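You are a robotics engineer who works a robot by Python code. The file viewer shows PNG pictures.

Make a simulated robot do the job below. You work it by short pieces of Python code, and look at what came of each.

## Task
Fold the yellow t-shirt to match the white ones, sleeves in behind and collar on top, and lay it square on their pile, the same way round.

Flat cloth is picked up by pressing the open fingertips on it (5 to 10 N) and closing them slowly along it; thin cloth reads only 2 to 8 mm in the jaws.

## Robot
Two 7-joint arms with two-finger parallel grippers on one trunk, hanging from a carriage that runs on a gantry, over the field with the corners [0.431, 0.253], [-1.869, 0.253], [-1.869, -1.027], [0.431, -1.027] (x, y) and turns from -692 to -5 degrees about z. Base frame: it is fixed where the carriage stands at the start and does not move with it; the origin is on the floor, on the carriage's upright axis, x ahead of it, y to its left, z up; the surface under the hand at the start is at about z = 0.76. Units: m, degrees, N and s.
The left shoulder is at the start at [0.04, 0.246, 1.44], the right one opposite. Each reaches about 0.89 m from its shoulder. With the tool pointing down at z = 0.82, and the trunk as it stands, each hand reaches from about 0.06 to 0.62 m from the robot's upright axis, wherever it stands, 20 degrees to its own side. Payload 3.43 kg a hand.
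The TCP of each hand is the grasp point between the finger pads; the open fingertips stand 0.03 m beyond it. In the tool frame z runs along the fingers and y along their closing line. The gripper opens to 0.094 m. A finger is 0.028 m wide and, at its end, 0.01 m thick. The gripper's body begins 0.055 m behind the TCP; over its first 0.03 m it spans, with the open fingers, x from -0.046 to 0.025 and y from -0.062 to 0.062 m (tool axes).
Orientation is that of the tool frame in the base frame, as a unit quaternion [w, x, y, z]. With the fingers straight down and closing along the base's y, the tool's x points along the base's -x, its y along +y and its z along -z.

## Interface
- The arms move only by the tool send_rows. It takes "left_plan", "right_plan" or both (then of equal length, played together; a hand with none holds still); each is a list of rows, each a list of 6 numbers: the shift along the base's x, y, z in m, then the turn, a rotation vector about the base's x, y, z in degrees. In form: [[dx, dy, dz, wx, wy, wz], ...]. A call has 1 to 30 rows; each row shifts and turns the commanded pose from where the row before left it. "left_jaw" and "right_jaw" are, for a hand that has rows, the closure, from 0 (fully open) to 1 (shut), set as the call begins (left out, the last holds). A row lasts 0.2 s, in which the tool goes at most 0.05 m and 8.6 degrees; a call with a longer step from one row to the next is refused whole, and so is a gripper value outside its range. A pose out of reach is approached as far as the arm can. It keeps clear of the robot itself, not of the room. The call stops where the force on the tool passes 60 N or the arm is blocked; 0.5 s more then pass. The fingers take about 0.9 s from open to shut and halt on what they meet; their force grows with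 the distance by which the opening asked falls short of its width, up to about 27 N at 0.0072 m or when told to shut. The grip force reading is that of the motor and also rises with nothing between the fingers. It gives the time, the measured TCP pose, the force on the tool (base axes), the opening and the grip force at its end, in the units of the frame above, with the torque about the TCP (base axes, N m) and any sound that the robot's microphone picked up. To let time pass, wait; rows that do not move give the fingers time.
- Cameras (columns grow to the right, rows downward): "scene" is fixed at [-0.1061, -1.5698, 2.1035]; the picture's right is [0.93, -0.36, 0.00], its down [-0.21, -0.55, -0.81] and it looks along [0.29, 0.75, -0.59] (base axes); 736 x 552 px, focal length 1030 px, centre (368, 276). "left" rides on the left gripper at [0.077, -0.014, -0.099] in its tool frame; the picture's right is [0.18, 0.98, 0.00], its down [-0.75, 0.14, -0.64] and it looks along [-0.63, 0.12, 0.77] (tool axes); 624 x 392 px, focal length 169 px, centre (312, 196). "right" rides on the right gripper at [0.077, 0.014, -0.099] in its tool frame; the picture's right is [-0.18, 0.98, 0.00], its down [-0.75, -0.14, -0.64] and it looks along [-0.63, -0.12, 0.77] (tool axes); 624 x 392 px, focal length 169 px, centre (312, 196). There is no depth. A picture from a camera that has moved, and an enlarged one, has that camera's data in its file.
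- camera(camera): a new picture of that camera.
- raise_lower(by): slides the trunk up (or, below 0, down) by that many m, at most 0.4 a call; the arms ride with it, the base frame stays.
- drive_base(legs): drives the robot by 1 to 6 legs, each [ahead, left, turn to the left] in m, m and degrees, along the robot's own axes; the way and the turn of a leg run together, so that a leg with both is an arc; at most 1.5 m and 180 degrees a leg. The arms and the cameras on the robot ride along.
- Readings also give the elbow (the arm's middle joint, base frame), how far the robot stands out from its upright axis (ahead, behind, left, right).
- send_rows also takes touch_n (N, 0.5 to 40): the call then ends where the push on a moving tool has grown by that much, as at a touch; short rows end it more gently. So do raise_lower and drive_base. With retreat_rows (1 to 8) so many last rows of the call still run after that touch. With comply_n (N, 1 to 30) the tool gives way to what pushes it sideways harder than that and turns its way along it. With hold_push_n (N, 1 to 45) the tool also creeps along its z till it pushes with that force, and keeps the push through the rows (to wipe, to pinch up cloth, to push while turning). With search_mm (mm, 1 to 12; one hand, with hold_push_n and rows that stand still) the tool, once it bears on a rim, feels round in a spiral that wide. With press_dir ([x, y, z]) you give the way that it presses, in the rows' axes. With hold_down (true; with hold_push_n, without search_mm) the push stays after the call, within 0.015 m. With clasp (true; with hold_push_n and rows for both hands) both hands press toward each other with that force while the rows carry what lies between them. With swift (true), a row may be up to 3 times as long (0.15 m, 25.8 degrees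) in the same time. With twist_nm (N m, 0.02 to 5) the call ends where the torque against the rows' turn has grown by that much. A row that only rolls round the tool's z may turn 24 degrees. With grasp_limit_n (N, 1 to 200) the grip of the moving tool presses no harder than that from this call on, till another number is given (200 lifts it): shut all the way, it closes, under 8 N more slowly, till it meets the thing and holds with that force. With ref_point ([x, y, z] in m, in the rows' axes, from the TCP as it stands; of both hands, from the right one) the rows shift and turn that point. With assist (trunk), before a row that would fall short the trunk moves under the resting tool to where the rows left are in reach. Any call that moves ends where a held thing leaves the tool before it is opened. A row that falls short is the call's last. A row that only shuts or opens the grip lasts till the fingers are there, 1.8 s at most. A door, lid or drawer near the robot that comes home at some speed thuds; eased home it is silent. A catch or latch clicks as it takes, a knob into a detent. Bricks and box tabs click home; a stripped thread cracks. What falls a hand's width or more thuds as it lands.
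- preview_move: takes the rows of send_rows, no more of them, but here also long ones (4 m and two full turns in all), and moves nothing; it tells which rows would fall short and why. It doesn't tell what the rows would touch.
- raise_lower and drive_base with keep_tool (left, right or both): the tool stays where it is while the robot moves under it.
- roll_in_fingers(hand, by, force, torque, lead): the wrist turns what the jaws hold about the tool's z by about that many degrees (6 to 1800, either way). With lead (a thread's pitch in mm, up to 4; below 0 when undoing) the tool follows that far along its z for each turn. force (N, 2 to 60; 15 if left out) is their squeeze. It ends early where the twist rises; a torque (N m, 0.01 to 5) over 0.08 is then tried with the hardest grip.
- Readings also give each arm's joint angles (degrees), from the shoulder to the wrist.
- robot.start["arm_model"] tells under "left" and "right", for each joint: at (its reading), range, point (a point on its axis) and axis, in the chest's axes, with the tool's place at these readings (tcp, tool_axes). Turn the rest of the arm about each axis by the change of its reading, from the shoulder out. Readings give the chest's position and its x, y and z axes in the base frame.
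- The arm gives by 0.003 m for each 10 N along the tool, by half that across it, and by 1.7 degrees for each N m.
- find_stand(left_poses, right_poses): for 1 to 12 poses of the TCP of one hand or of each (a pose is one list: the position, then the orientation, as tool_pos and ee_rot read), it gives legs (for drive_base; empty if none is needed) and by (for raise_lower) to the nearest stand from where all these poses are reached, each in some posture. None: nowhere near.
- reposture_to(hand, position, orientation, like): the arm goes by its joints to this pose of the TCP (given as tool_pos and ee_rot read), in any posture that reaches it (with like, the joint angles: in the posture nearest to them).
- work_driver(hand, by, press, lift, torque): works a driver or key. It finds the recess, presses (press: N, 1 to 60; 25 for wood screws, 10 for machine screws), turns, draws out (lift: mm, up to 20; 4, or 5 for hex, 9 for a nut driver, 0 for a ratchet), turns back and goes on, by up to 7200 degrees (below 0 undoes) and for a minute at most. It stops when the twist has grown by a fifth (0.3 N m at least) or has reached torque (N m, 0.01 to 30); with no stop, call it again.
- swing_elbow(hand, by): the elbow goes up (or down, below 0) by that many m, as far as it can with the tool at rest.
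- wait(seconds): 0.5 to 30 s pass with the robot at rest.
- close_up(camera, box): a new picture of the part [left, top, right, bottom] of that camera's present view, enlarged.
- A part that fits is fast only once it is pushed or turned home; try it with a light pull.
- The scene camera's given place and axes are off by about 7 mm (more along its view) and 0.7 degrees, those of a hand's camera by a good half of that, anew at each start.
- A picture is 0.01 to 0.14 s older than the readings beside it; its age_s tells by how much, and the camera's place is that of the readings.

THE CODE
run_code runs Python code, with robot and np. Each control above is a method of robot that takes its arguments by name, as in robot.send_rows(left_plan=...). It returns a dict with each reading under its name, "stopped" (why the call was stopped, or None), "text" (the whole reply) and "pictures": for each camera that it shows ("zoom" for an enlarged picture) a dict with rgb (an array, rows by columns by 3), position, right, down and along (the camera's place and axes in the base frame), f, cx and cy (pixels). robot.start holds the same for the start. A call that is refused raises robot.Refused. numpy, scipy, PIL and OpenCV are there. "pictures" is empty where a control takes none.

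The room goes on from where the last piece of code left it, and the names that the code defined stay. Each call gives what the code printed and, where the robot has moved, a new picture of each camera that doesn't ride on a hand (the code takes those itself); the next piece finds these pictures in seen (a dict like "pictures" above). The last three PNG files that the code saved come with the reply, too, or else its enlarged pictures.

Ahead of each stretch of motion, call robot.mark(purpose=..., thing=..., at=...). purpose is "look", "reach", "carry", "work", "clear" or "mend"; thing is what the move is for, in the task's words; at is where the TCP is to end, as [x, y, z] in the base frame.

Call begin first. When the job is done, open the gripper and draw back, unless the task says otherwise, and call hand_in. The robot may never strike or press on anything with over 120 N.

Request:
begin()

```text
The code runs in /workdir/runs/start0.
t: 0.0
left_tool_pos: [0.458, 0.0695, 1.0317]
left_ee_rot: [0.0, 0.0, 1.0, 0.0]
left_force: [0.0, 0.0, 0.0]
left_wrist_torque: [0.0, 0.0, 0.0]
left_gripper_width: 0.0939
left_gripper_force: 0.1
left_joint angles: [11.9, -5.2, -22.1, 98.7, -0.6, -111.7, 23.3]
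left_elbow: [0.138, 0.204, 1.117]
right_tool_pos: [0.5362, -0.333, 0.9724]
right_ee_rot: [0.0, 0.0, 1.0, 0.0]
right_force: [0.0, 0.0, 0.0]
right_wrist_torque: [0.0, 0.0, 0.0]
right_gripper_width: 0.0939
right_gripper_force: 0.1
right_joint angles: [19.2, 3.5, 8.4, 80.3, 3.2, -99.8, -12.3]
right_elbow: [0.18, -0.272, 1.132]
trunk travel left (down, up): [-0.593, 0.188]
robot x, y, heading: [-0.0014, 0.001, -0.0]
stands out: [0.58, 0.09, 0.31, 0.4]
chest position: [0.0, 0.0, 1.4404]
chest axes: [[1.0, 0.0, 0.0], [0.0, 1.0, 0.0], [0.0, 0.0, 1.0]]
at 0 s; pictures: scene
```

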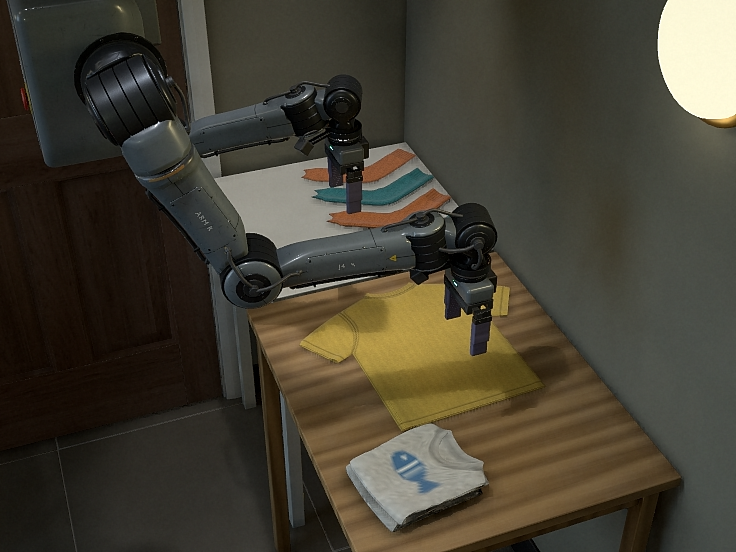

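```python
from PIL import Image
import json
def save(p,name):
    Image.fromarray(np.asarray(p['rgb']).astype(np.uint8)).save(name)
print(robot.start.keys())
print(robot.start['arm_model'])
z1=robot.close_up(camera='scene',box=[285,255,565,465])
save(z1['pictures']['zoom'],'z1.png')
z2=robot.close_up(camera='scene',box=[335,410,505,540])
save(z2['pictures']['zoom'],'z2.png')
print({k:v for k,v in z2['pictures']['zoom'].items() if k!='rgb'})
L=robot.camera(camera='left')['pictures']['left']; R=robot.camera(camera='right')['pictures']['right']
im=np.vstack([L['rgb'],R['rgb']])
Image.fromarray(im).resize((1248,1568),Image.LANCZOS).save('h.png')
for p in (L,R): print({k:v for k,v in p.items() if k!='rgb'})
```

```text
dict_keys(['stopped', 'text', 't', 'left_tool_pos', 'left_ee_rot', 'left_force', 'left_wrist_torque', 'left_gripper_width', 'left_gripper_force', 'left_joint angles', 'left_elbow', 'right_tool_pos', 'right_ee_rot', 'right_force', 'right_wrist_torque', 'right_gripper_width', 'right_gripper_force', 'right_joint angles', 'right_elbow', 'trunk travel left (down, up)', 'robot x, y, heading', 'stands out', 'chest position', 'chest axes', 'pictures', 'arm_model'])
{'left': {'at': [11.92, -5.17, -22.13, 98.71, -0.57, -111.68, 23.25], 'range': [[-66.0, 170.0], [-23.0, 147.0], [-147.0, 147.0], [2.0, 144.0], [-84.0, 84.0], [-115.0, 115.0], [-172.0, 172.0]], 'point': [[0.04, 0.1732, 0.0], [0.04, 0.2462, 0.0], [0.0609, 0.237, -0.099], [0.1378, 0.2039, -0.3231], [0.3912, 0.0982, -0.2476], [0.458, 0.0696, -0.2187], [0.458, 0.0696, -0.2737]], 'axis': [[0.0, -1.0, 0.0], [0.9784, 0.0, 0.2065], [-0.2057, 0.0902, 0.9745], [-0.3859, -0.9225, 0.0039], [-0.3395, 0.146, 0.9292], [-0.3944, -0.919, 0.0003], [-0.0001, 0.0003, 1.0]], 'slides': [False, False, False, False, False, False, False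], 'tcp': [0.458, 0.0695, -0.4087], 'tool_axes': [[-1.0, -0.0005, -0.0001], [-0.0005, 1.0, -0.0003], [0.0001, -0.0003, -1.0]]}, 'right': {'at': [19.18, 3.55, 8.42, 80.35, 3.24, -99.83, -12.3], 'range': [[-66.0, 170.0], [-23.0, 147.0], [-147.0, 147.0], [2.0, 144.0], [-84.0, 84.0], [-115.0, 115.0], [-172.0, 172.0]], 'point': [[0.04, -0.1732, 0.0], [0.04, -0.2462, 0.0], [0.0733, -0.2525, -0.0958], [0.1802, -0.2717, -0.3089], [0.4609, -0.3166, -0.2914], [0.5361, -0.333, -0.278], [0.5362, -0.333, -0.333]], 'axis': [[0.0, -1.0, 0.0], [-0.9445, 0.0, -0.3286], [0.328, -0.0619, -0.9427], [-0.1584, -0.9873, 0.0097], [0.1672, -0.0365, -0.9852], [-0.2132, -0.977, 0.0], [0.0005, -0.0001, -1.0]], 'slides': [False, False, False, False, False, False, False], 'tcp': [0.5362, -0.333, -0.468], 'tool_axes': [[-1.0, 0.0001, -0.0005], [0.0001, 1.0, -0.0001], [0.0005, -0.0001, -1.0]]}}
{'position': array([-0.1061, -1.5698,  2.1035]), 'right': array([ 0.9342, -0.3567,  0.    ]), 'down': array([-0.2103, -0.5507, -0.8078]), 'along': array([ 0.2881,  0.7546, -0.5895]), 'f': 4373.7, 'cx': 147.2, 'cy': -569.0, 'age_s': 0.039}
{'position': array([0.3811, 0.0542, 1.1306]), 'right': array([-0.1843,  0.9829, -0.0012]), 'down': array([0.7535, 0.1421, 0.6419]), 'along': array([ 0.6311,  0.1173, -0.7668]), 'f': 168.7, 'cx': 312.0, 'cy': 196.0, 'age_s': 0.046}
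{'position': array([ 0.4592, -0.3194,  1.0725]), 'right': array([ 0.1843,  0.9829, -0.001 ]), 'down': array([ 0.7532, -0.1405,  0.6426]), 'along': array([ 0.6315, -0.1191, -0.7662]), 'f': 168.7, 'cx': 312.0, 'cy': 196.0, 'age_s': 0.029}
at 0 s; pictures: z1.png, z2.png, h.png
```

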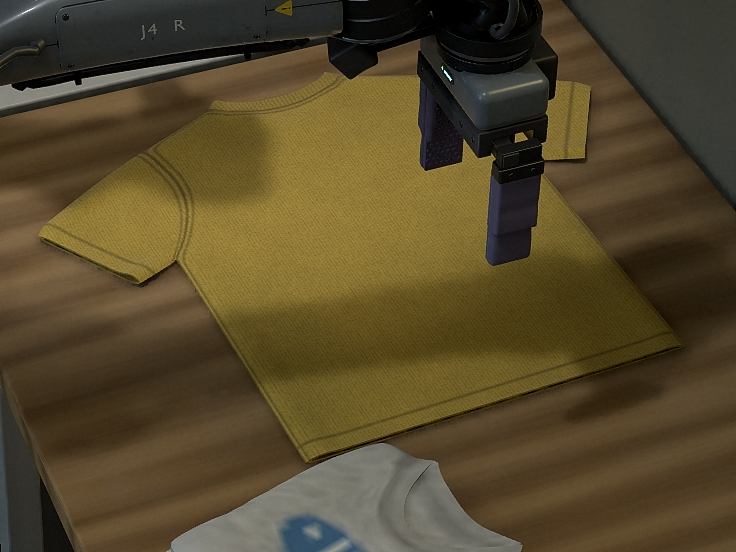

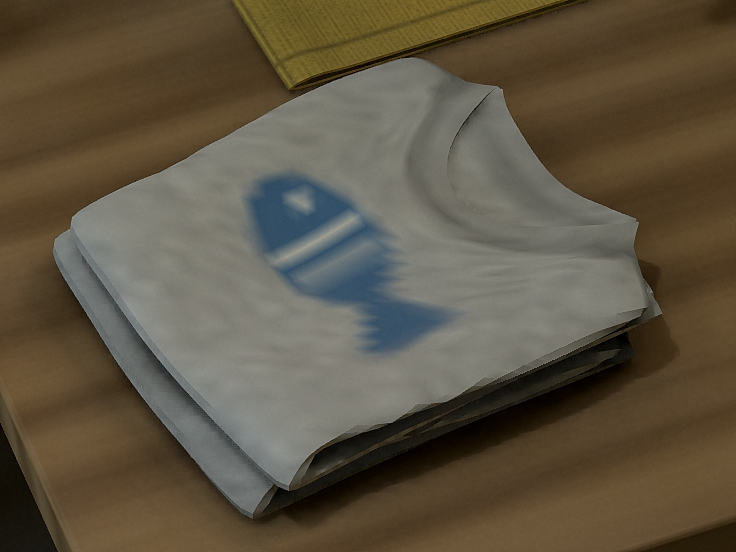

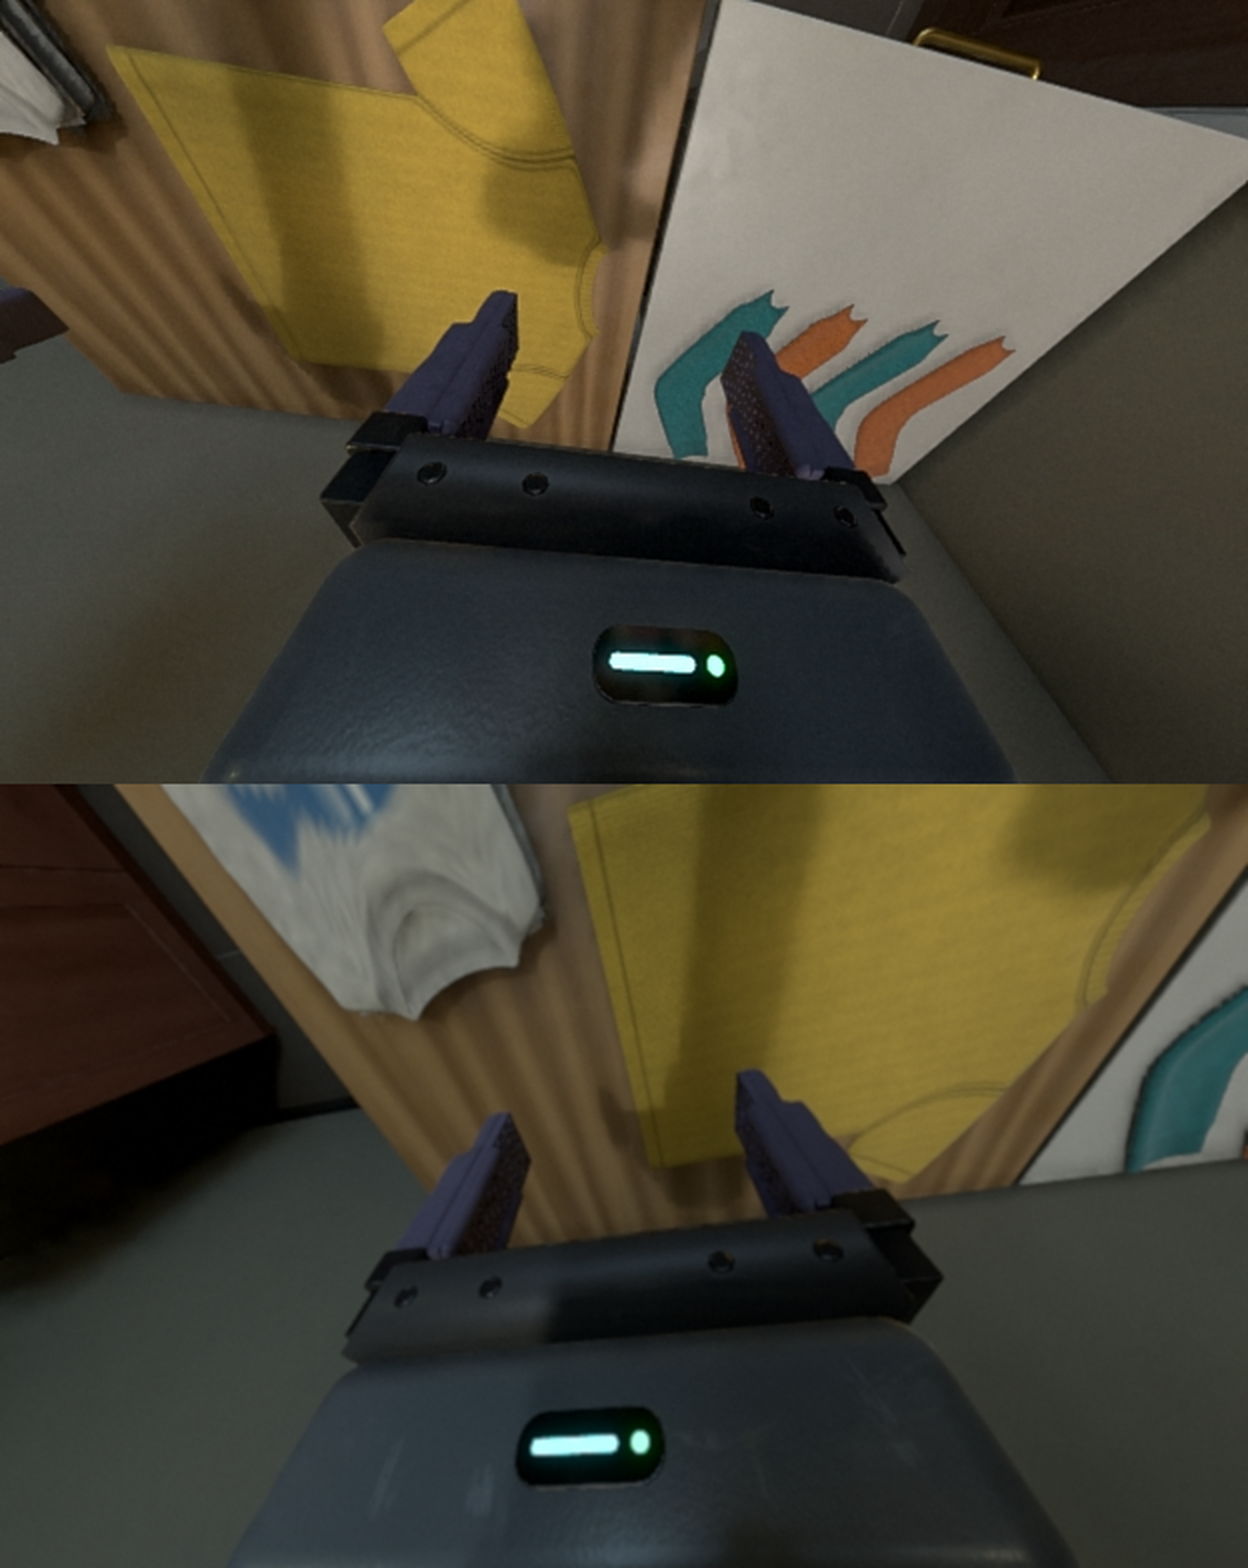

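```python
import cv2
from PIL import ImageDraw
def ray(p,u,v):
    d=np.asarray(p['along'])+np.asarray(p['right'])*(u-p['cx'])/p['f']+np.asarray(p['down'])*(v-p['cy'])/p['f']
    return np.asarray(p['position']),d
def onz(p,u,v,z=0.76):
    o,d=ray(p,u,v); return o+d*(z-o[2])/d[2]
def proj(p,P):
    P=np.asarray(P,float)-np.asarray(p['position'])
    a=P@np.asarray(p['along'])
    return np.stack([p['cx']+p['f']*(P@np.asarray(p['right']))/a, p['cy']+p['f']*(P@np.asarray(p['down']))/a],-1),a
def ortho(p,z=0.76,xr=(0.1,0.85),yr=(-0.8,0.1),s=1400,grid=0.05):
    # picture: right = +x, up = +y
    xs=np.arange(xr[0],xr[1],1/s); ys=np.arange(yr[1],yr[0],-1/s)
    X,Y=np.meshgrid(xs,ys)
    uv,a=proj(p,np.stack([X,Y,np.full_like(X,z)],-1))
    uv[a<=0]=-10
    im=cv2.remap(np.asarray(p['rgb']).astype(np.uint8),uv[...,0].astype(np.float32),uv[...,1].astype(np.float32),cv2.INTER_CUBIC)
    I=Image.fromarray(im); D=ImageDraw.Draw(I,'RGBA')
    if grid:
        for x in np.arange(np.ceil(xr[0]/grid-1e-6)*grid,xr[1],grid):
            D.line([((x-xr[0])*s,0),((x-xr[0])*s,I.size[1])],fill=(0,255,255,70)); D.text(((x-xr[0])*s+2,2),'%.2f'%x,fill=(255,255,255,255))
        for y in np.arange(np.ceil(yr[0]/grid-1e-6)*grid,yr[1],grid):
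            D.line([(0,(yr[1]-y)*s),(I.size[0],(yr[1]-y)*s)],fill=(0,255,255,70)); D.text((2,(yr[1]-y)*s+2),'%.2f'%y,fill=(255,255,255,255))
    return I
S0=robot.close_up(camera='scene',box=[235,200,705,552])['pictures']['zoom']
ortho(S0).save('o1.png'); ortho(L).save('o2.png'); ortho(R).save('o3.png')
```

```text
at 0 s; pictures: o1.png, o2.png, o3.png
```

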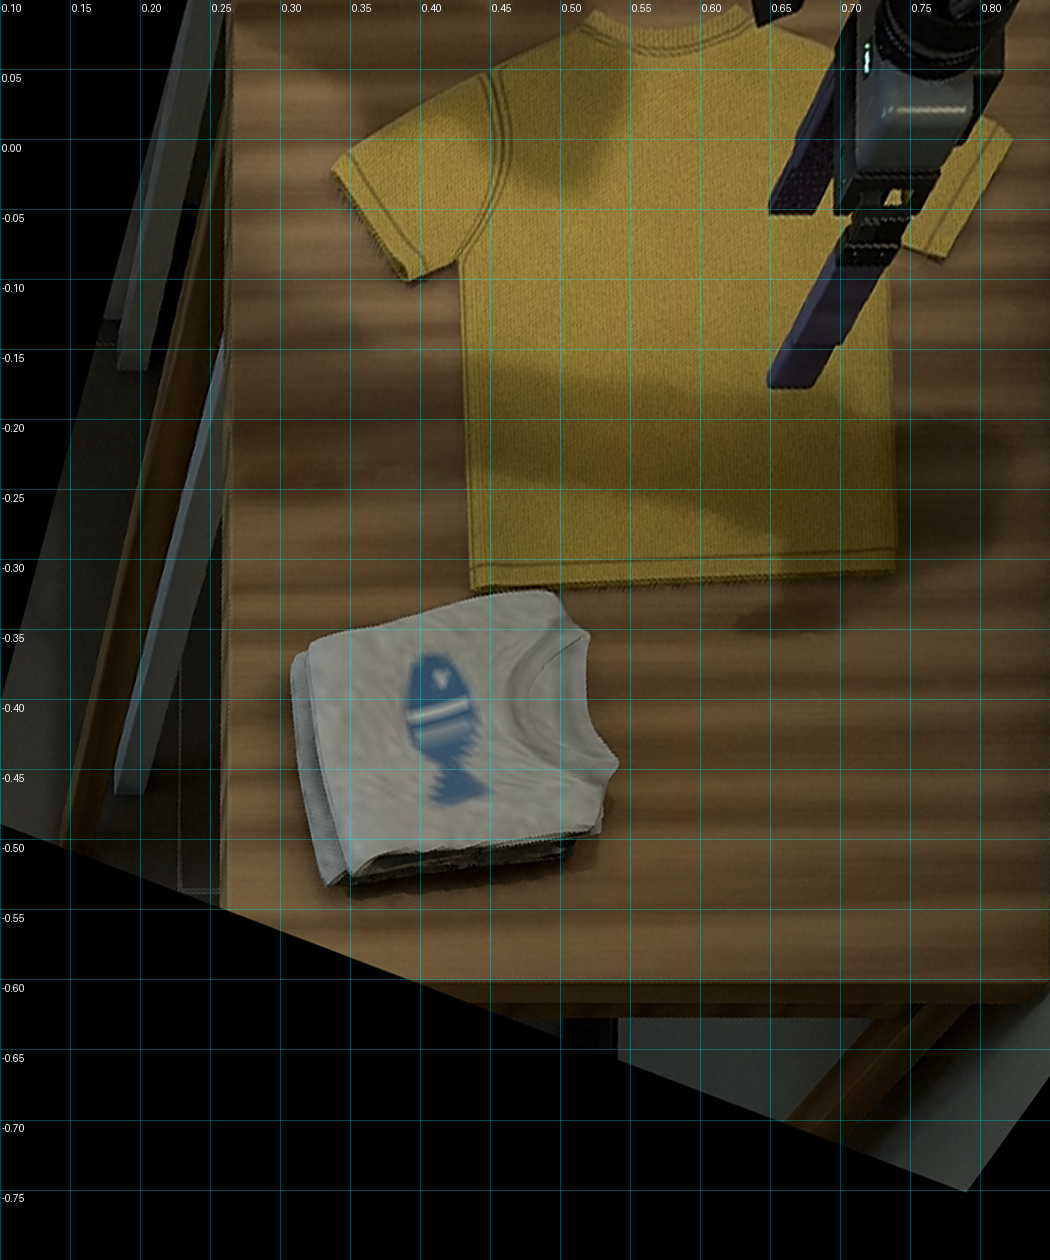

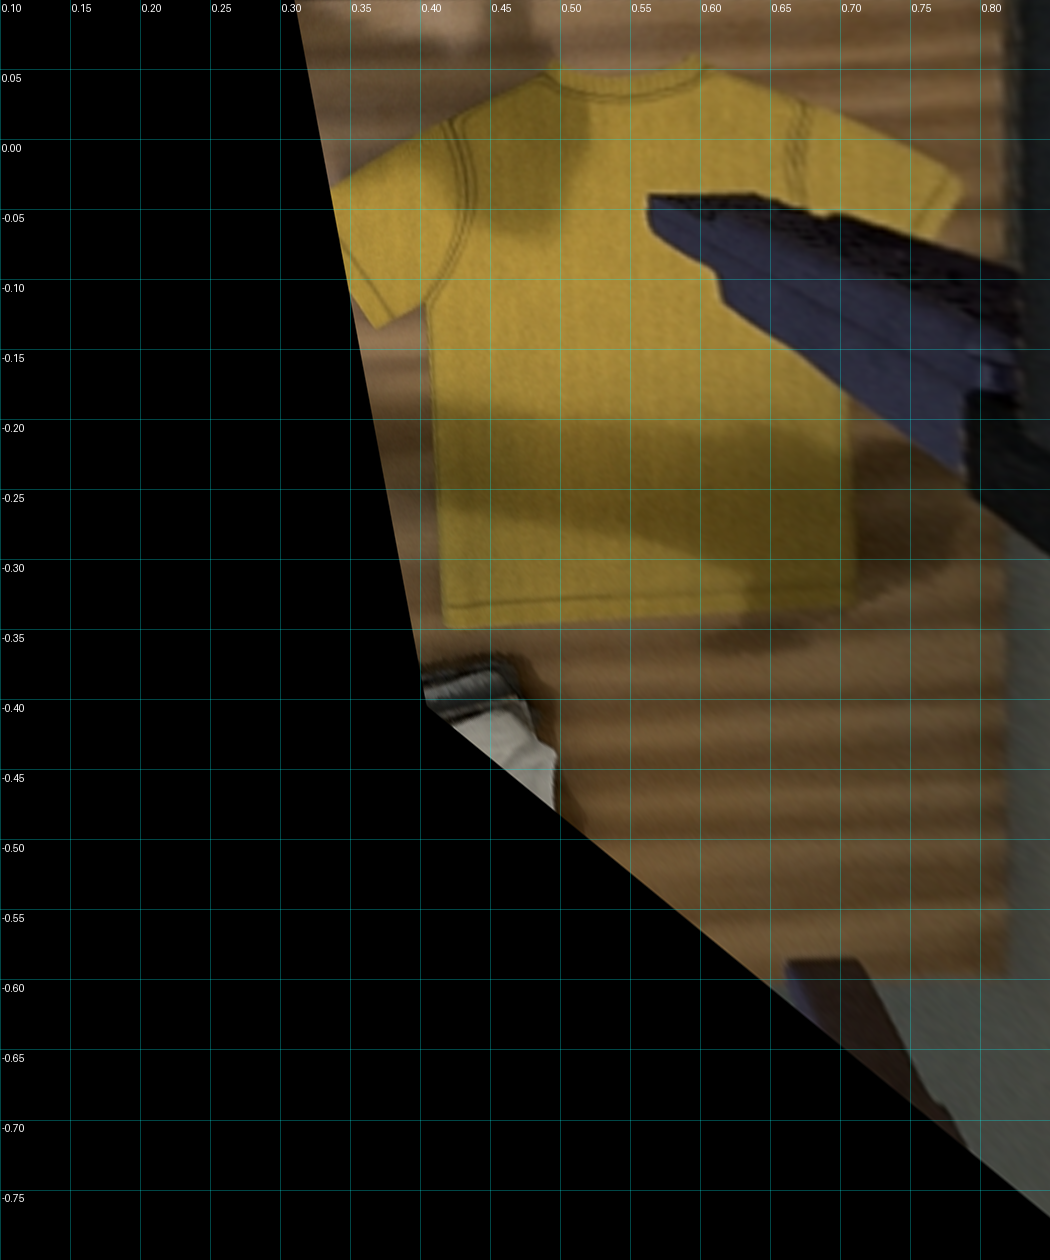

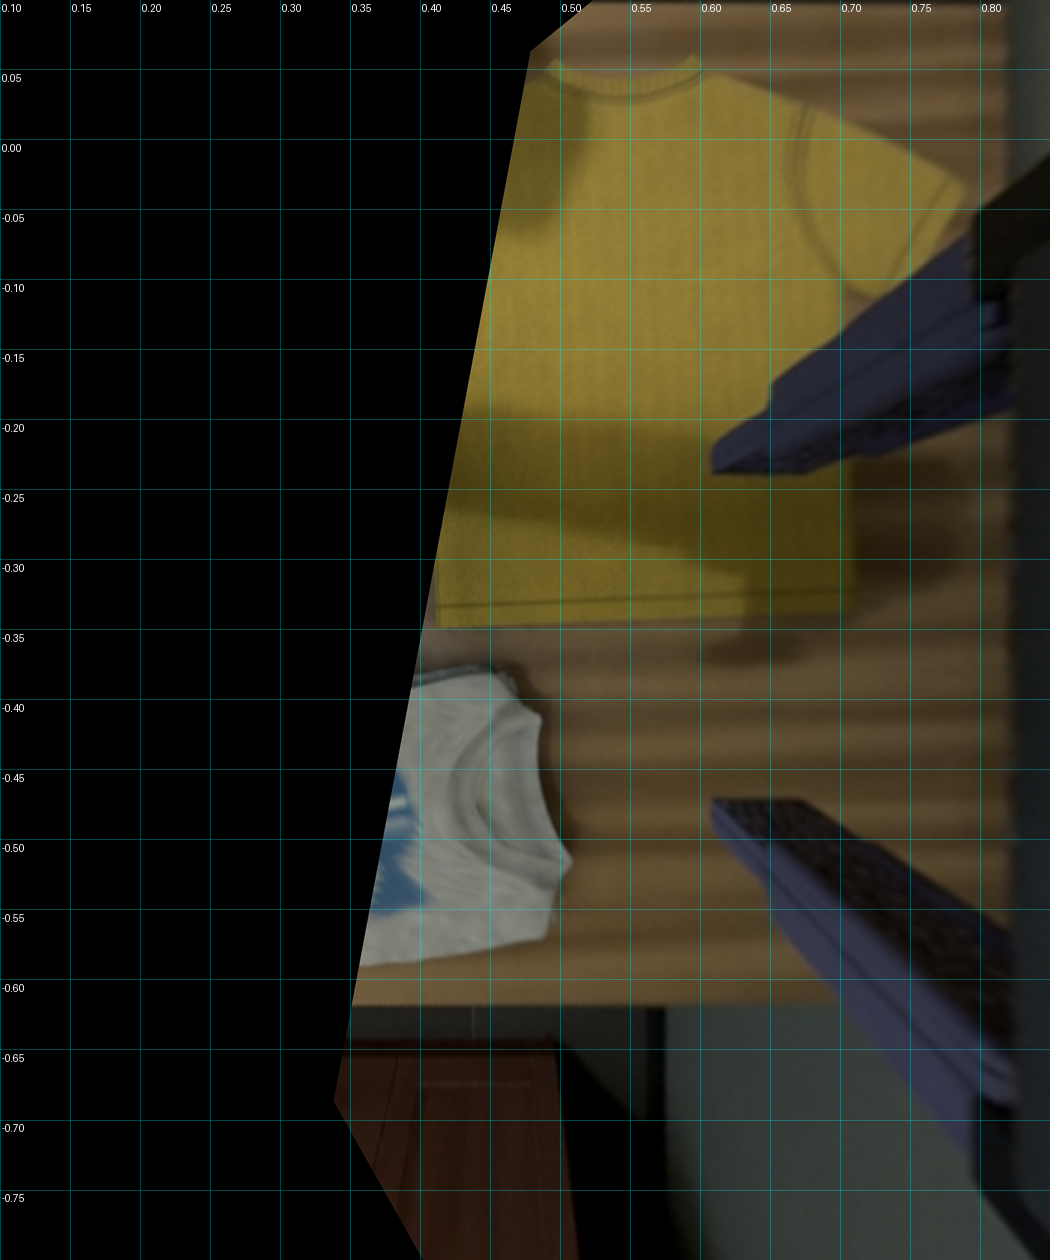

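```python
def cu(cam,box):
    return robot.close_up(camera=cam,box=[int(b) for b in box])['pictures']['zoom']
a=cu('scene',[375,470,498,540]); 
def bright(p,g=0.7,k=1.0):
    im=np.asarray(p['rgb']).astype(float)/255
    return Image.fromarray((np.clip(im*k,0,1)**g*255).astype(np.uint8))
I=bright(a,0.55); I.resize((I.size[0]*2,I.size[1]*2),Image.LANCZOS).save('a.png')
b=cu('left',[0,0,100,90]); bright(b,0.6).save('b.png')
c=cu('right',[60,0,300,150]); I=bright(c,0.8); I.resize((I.size[0]*2,I.size[1]*2),Image.LANCZOS).save('c.png')
print(a['rgb'].shape,b['rgb'].shape,c['rgb'].shape)
```

```text
(552, 736, 3) (392, 624, 3) (392, 624, 3)
at 0 s; pictures: a.png, b.png, c.png
```

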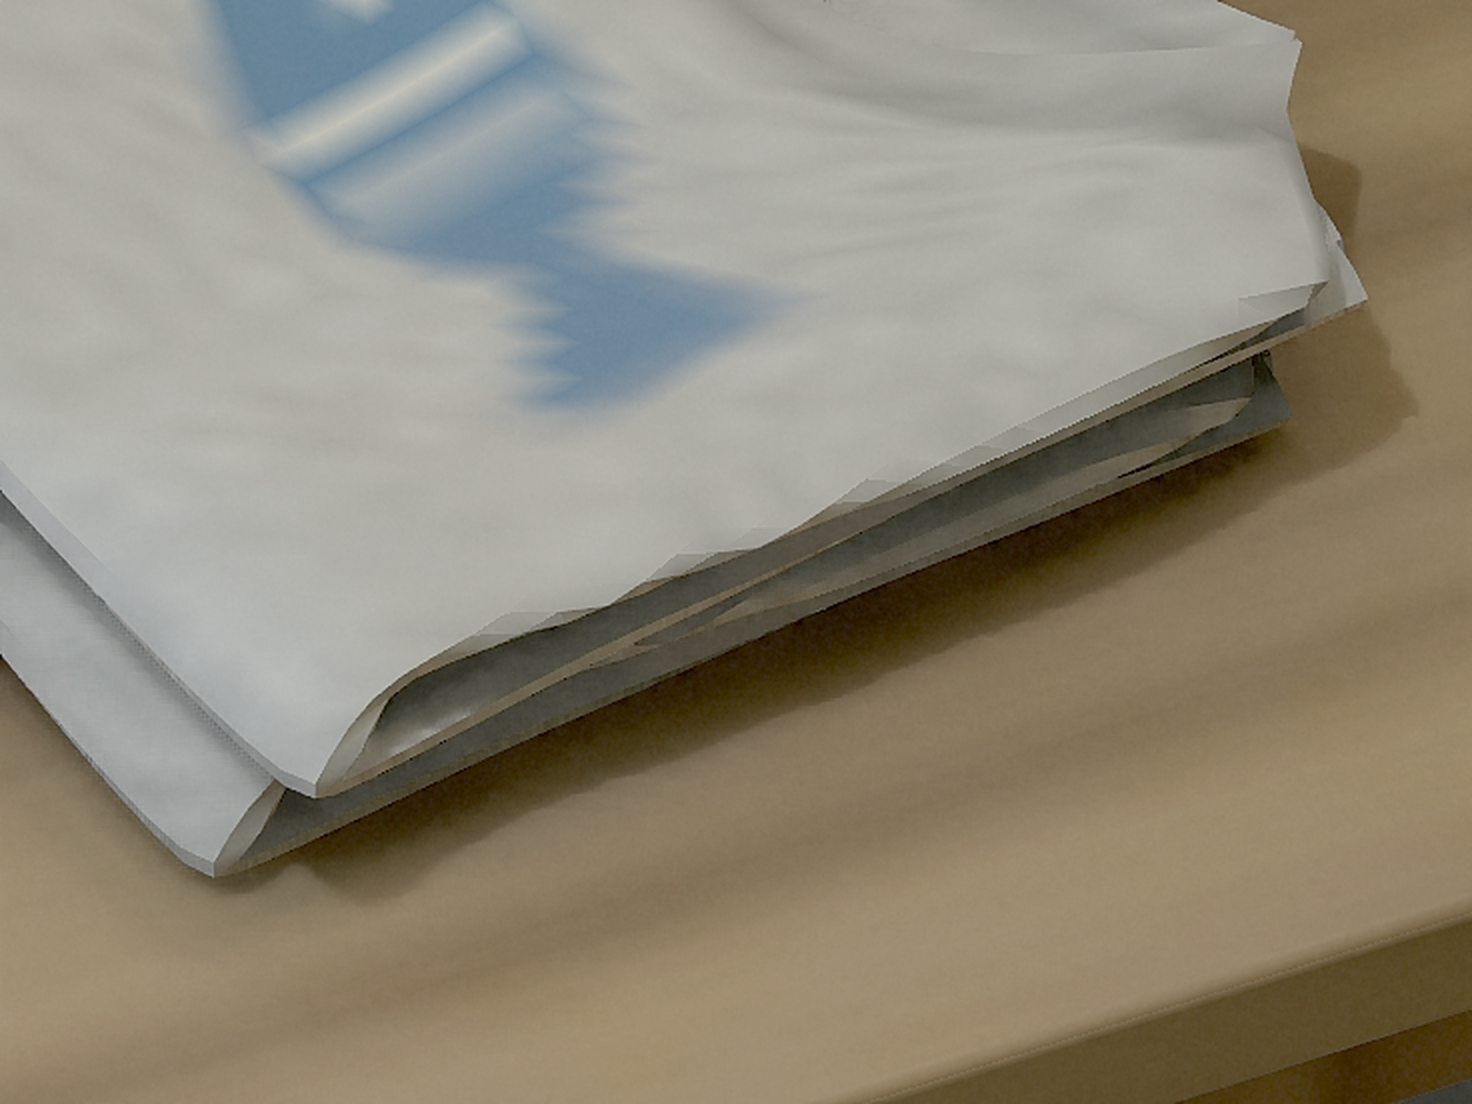

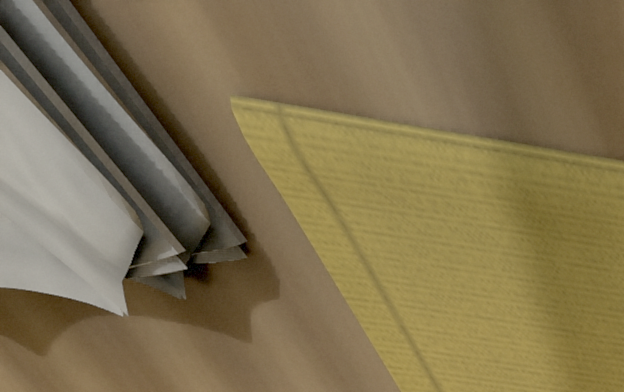

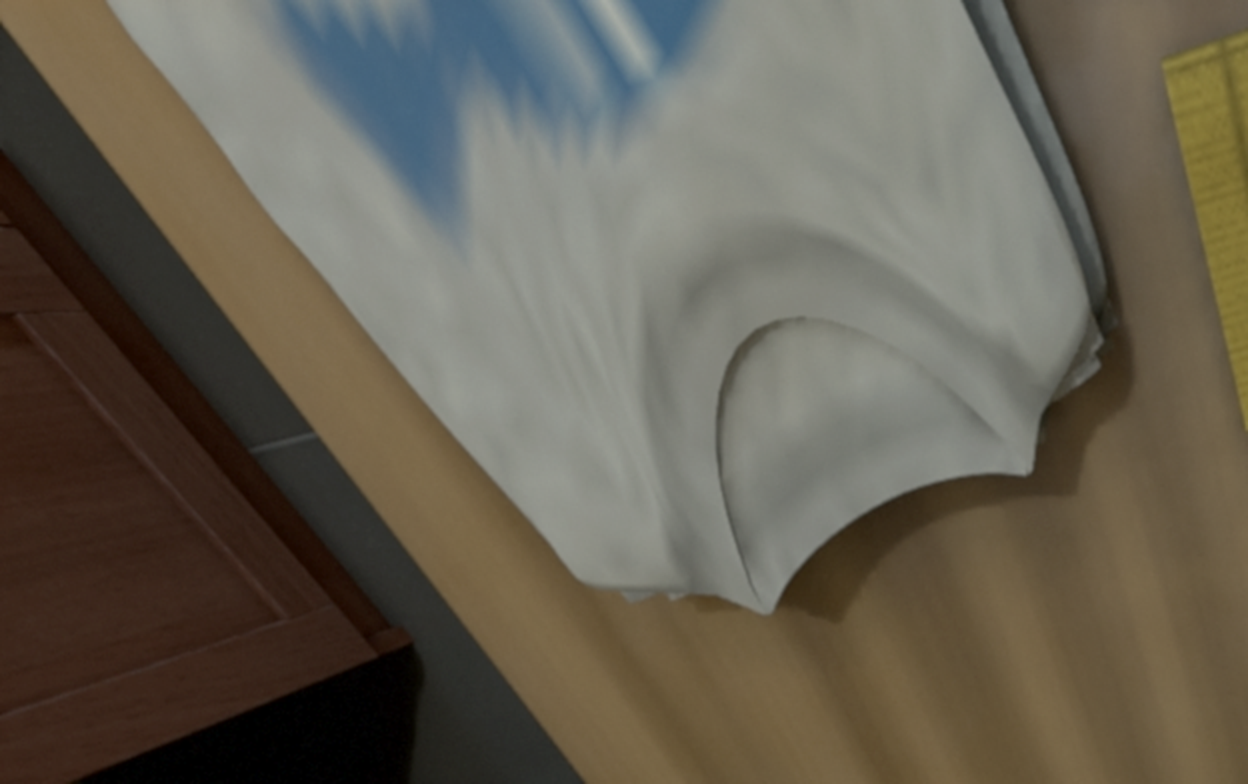

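```python
SZ={'scene':(736,552),'left':(624,392),'right':(624,392)}
def mosaic(cam,k=3,box=None):
    W,H=SZ[cam]
    base=robot.camera(camera=cam)['pictures'][cam]
    if box is None: box=[0,0,W,H]
    w,h=W/k,H/k
    nx=int(np.ceil((box[2]-box[0])/w-1e-6)); ny=int(np.ceil((box[3]-box[1])/h-1e-6))
    OW,OH=int((box[2]-box[0])*k),int((box[3]-box[1])*k)
    out=np.zeros((OH,OW,3),np.uint8)
    P=dict(base); P['f']=base['f']*k; P['cx']=(base['cx']-box[0])*k; P['cy']=(base['cy']-box[1])*k
    for j in range(ny):
        for i in range(nx):
            x0=min(box[0]+i*w,W-w); y0=min(box[1]+j*h,H-h)
            z=cu(cam,[np.floor(x0),np.floor(y0),min(W,np.ceil(x0+w)),min(H,np.ceil(y0+h))])
            s=P['f']/z['f']
            M=np.array([[s,0,P['cx']-s*z['cx']+0.5*s-0.5],[0,s,P['cy']-s*z['cy']+0.5*s-0.5]])
            im=cv2.warpAffine(np.asarray(z['rgb']).astype(np.uint8),M,(OW,OH),flags=cv2.INTER_LINEAR,borderMode=cv2.BORDER_REPLICATE)
            m=cv2.warpAffine(np.ones(z['rgb'].shape[:2],np.uint8),M,(OW,OH),flags=cv2.INTER_NEAREST)>0
            out[m]=im[m]
    P['rgb']=out
    return P
import time
t0=time.time()
MS=mosaic('scene',3,[230,180,720,552]); ML=mosaic('left',3,[0,0,416,261]); MR=mosaic('right',3,[0,0,624,261])
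print(time.time()-t0)
bright(MS).save('a.png'); bright(ML).save('b.png'); bright(MR).save('c.png')
```

```text
6.138683557510376
at 0 s; pictures: a.png, b.png, c.png
```

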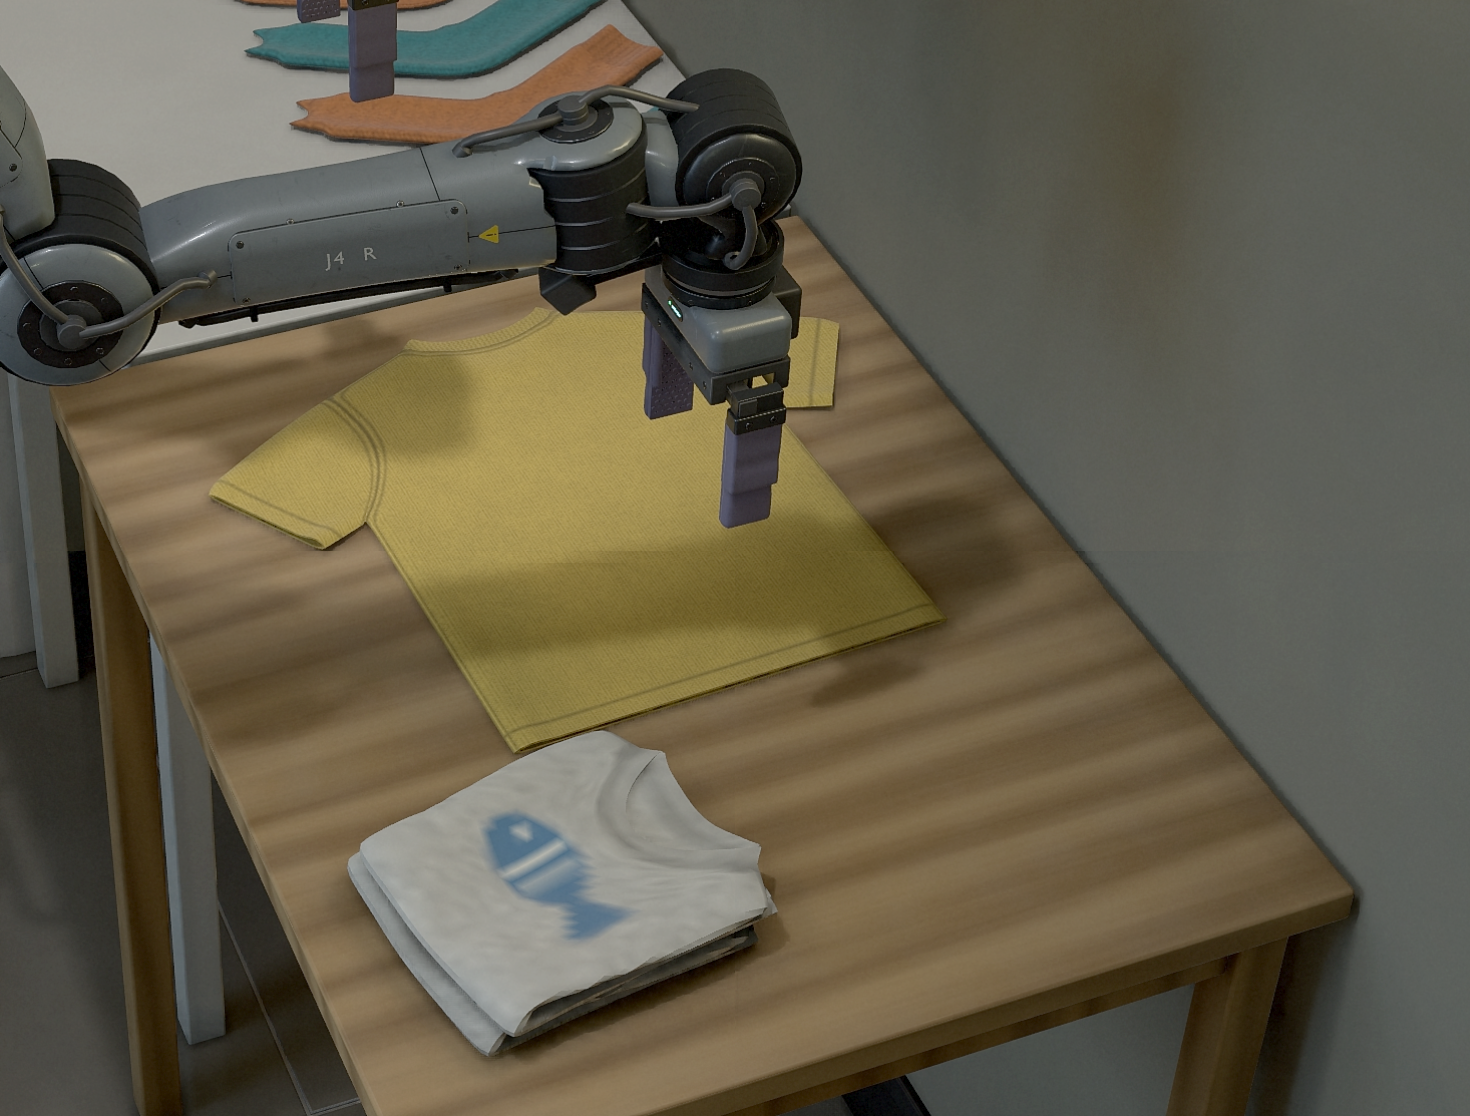

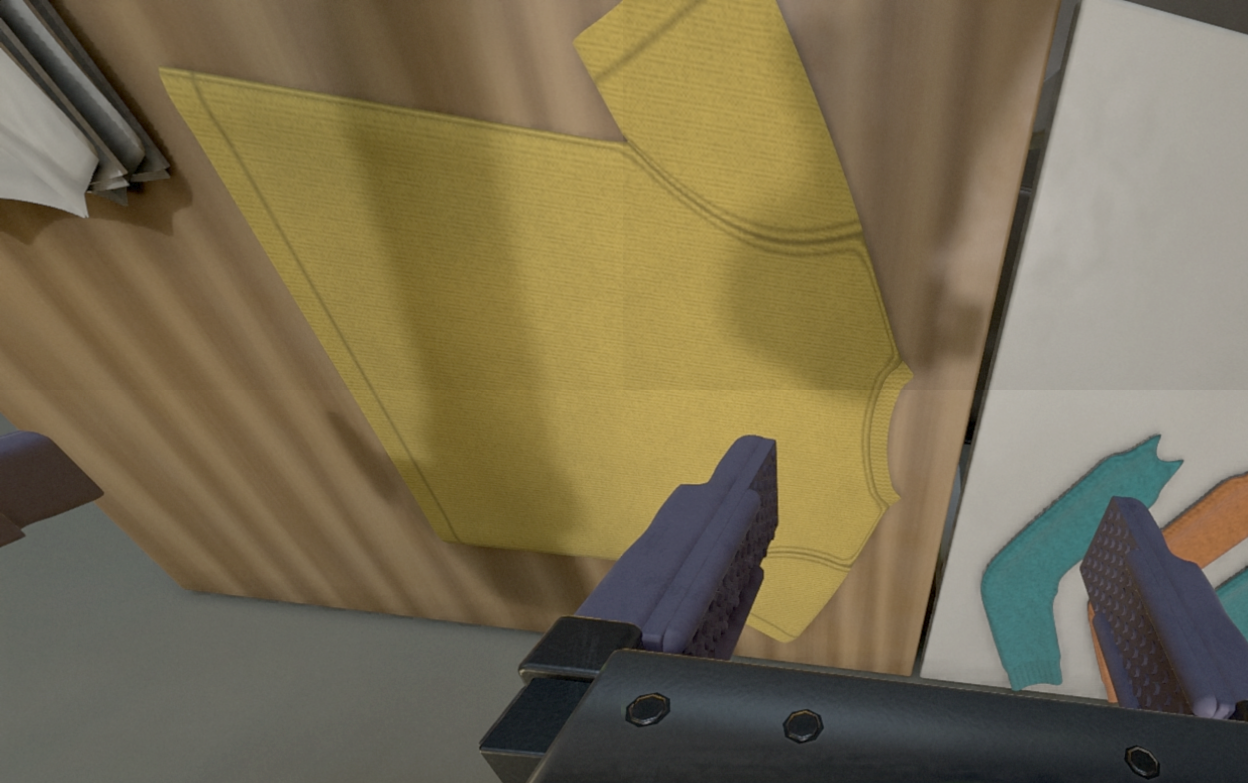

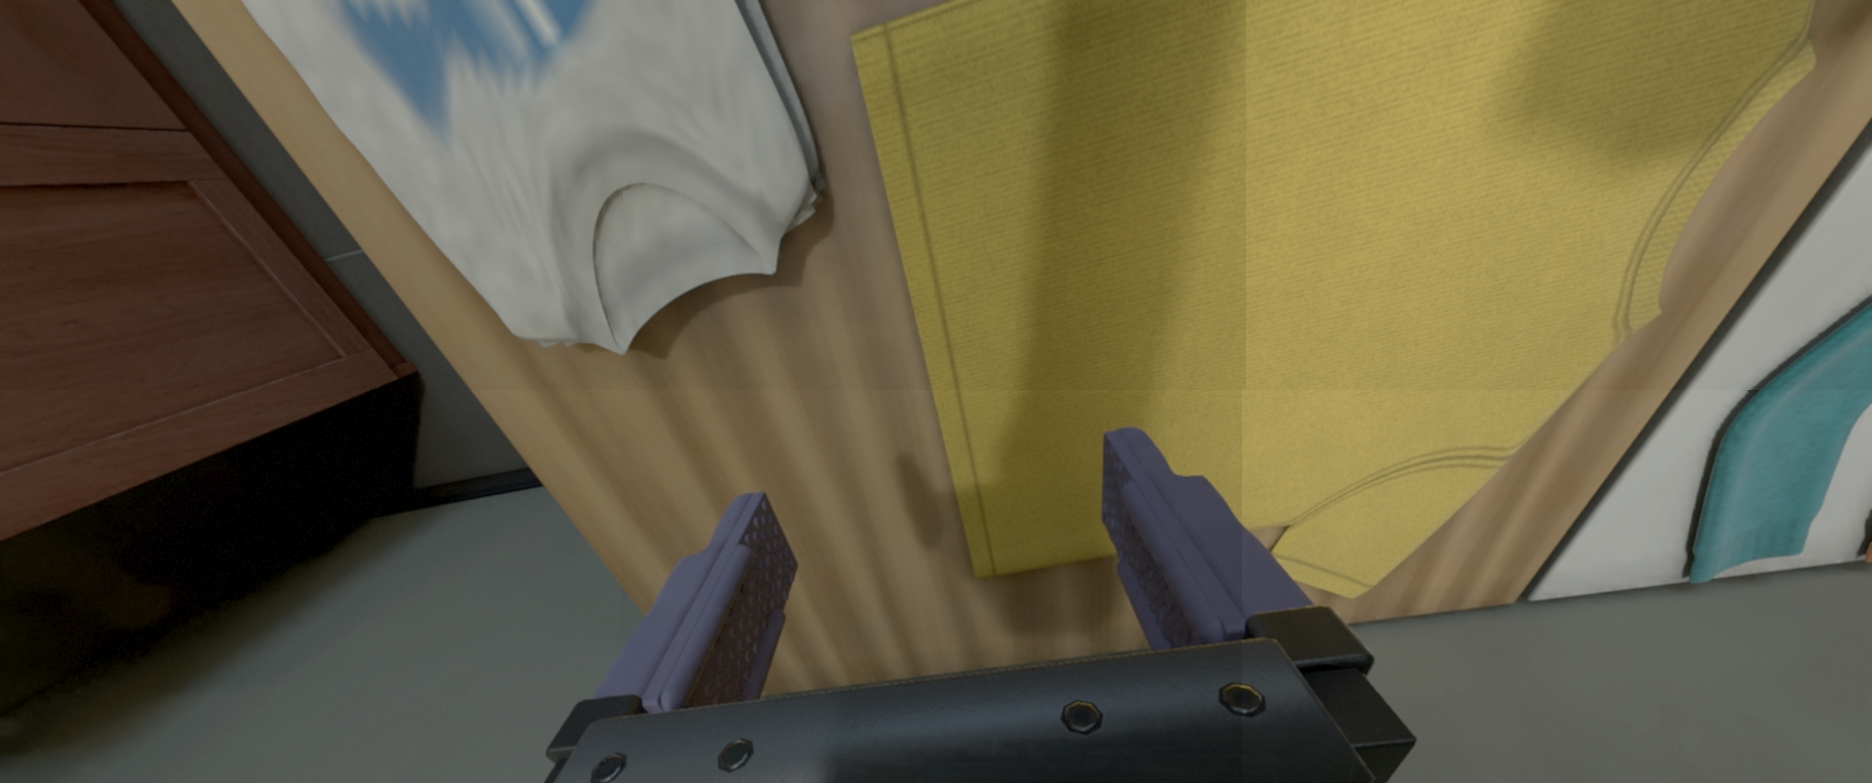

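```python
from scipy.optimize import least_squares
from scipy.spatial.transform import Rotation as Rot
obs={
'hemN':{'S':(514,751),'L':(160,68),'R':(851,37)},
'hemF':{'S':(944,619),'L':(443,540),'R':(976,577)},
'pitN':{'S':(367,523),'L':(626,141)},
'slNlow':{'S':(322,547),'L':(574,41)},
'colN':{'S':(411,340),'L':(912,376),'R':(1815,63)},
'colF':{'S':(545,308),'L':(901,497),'R':(1661,312)},
'slFtop':{'S':(839,322),'L':(791,642),'R':(1358,598)},
'slFlow':{'S':(832,406),'R':(1271,551)},
'pcL':{'S':(664,753),'L':(87,217),'R':(774,273)},
'pcR':{'S':(760,846),'R':(623,353)},
'tFR':{'S':(1353,893),'L':(188,589)},
'tFL':{'S':(795,216),'L':(912,674),'R':(1515,602)},
}
known=[('S',(723,528),(0.5362-0.014,-0.390,0.9424)),('S',(770,518),(0.5362+0.014,-0.390,0.9424)),
('S',(352,102),(0.458-0.014,0.0125,1.0017)),('S',(395,96),(0.458+0.014,0.0125,1.0017)),
('S',(650,419),(0.5362-0.014,-0.286,0.9424)),('S',(692,410),(0.5362+0.014,-0.286,0.9424)),
('L',(775,439),(0.444,0.0225,1.0017)),('L',(778,525),(0.472,0.0225,1.0017)),('L',(1114,497),(0.444,0.1165,1.0017)),('L',(1080,567),(0.472,0.1165,1.0017)),
('R',(764,492),(0.5222,-0.380,0.9424)),('R',(798,565),(0.5502,-0.380,0.9424)),('R',(1104,432),(0.5222,-0.286,0.9424)),('R',(1102,520),(0.5502,-0.286,0.9424))]
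cams={'S':MS,'L':ML,'R':MR}
def adj(p,d):
    q=dict(p); Rm=Rot.from_rotvec(d[3:6]).as_matrix()
    q['position']=np.asarray(p['position'])+d[:3]
    for k in('right','down','along'): q[k]=Rm@np.asarray(p[k])
    return q
names=list(obs)
flat=['hemN','hemF','pitN','slNlow','colN','colF','slFtop','slFlow']
def res(x):
    C={k:adj(cams[k],x[6*i:6*i+6]) for i,k in enumerate('SLR')}
    zt=x[18]; P=x[19:].reshape(-1,3); r=[]
    for n,p in zip(names,P):
        for k,uv in obs[n].items(): r+=list((proj(C[k],p)[0]-uv)/2.0)
        if n in flat: r.append((p[2]-zt-0.003)/0.001)
        if n[0]=='t': r.append((p[2]-zt)/0.002)
    for k,uv,p in known: r+=list((proj(C[k],p)[0]-uv)/(2.5 if k=='S' else 4))
    r+=list(x[0:3]/0.008)+list(x[3:6]/0.012)
    for i in(1,2): r+=list(x[6*i:6*i+3]/0.003)+list(x[6*i+3:6*i+6]/0.006)
    r.append((zt-0.76)/0.005)
    return np.array(r)
x0=np.r_[np.zeros(18),0.76,np.concatenate([onz(MS,*obs[n]['S']) for n in names])]
sol=least_squares(res,x0,loss='soft_l1'); x=sol.x
np.set_printoptions(precision=4,suppress=True)
print(x[:18].reshape(3,6),x[18],np.abs(sol.fun).max())
for n,p in zip(names,x[19:].reshape(-1,3)): print(n,p)
dS=x[:6].copy(); dL=x[6:12].copy(); dR=x[12:18].copy()
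MSc=adj(MS,dS)
for n,uv,z in [('slNtop',(209,493),0.763),('shN',(333,398),0.763),('tNL',(51,390),0.76),('pBR',(487,1056),0.761),('pBL',(348,866),0.763),('pBRfar',(757,944),0.761)]: print(n,onz(MSc,*uv,z))
ortho(MSc,0.763,xr=(0.2,0.85),yr=(-0.65,0.15),s=1500).save('a.png')
ortho(MSc,0.79,xr=(0.2,0.6),yr=(-0.65,-0.3),s=2500).save('b.png')
```

```text
[[ 0.0015  0.0012 -0.0061 -0.0084  0.0045  0.0069]
 [-0.0004  0.0007 -0.0011 -0.0031 -0.0084 -0.0105]
 [ 0.0016  0.0004 -0.0021  0.0014 -0.0048 -0.0013]] 0.7575455473971994 5.677973000746022
hemN [ 0.4158 -0.3459  0.7607]
hemF [ 0.7131 -0.3341  0.761 ]
pitN [ 0.4038 -0.116   0.7602]
slNlow [ 0.3684 -0.132   0.7613]
colN [0.4995 0.0567 0.7606]
colF [0.598  0.0613 0.7605]
slFtop [ 0.7927 -0.0306  0.7605]
slFlow [ 0.7381 -0.1106  0.7602]
pcL [ 0.487  -0.4027  0.788 ]
pcR [ 0.5061 -0.4924  0.7914]
tFR [ 0.8271 -0.6155  0.7556]
tFL [0.8244 0.1024 0.7572]
slNtop [ 0.3143 -0.0546  0.763 ]
shN [0.4248 0.0116 0.763 ]
tNL [0.2456 0.0924 0.76  ]
pBR [ 0.3151 -0.5545  0.761 ]
pBL [ 0.29   -0.3996  0.763 ]
pBRfar [ 0.4867 -0.5342  0.761 ]
at 0 s; pictures: a.png, b.png
```

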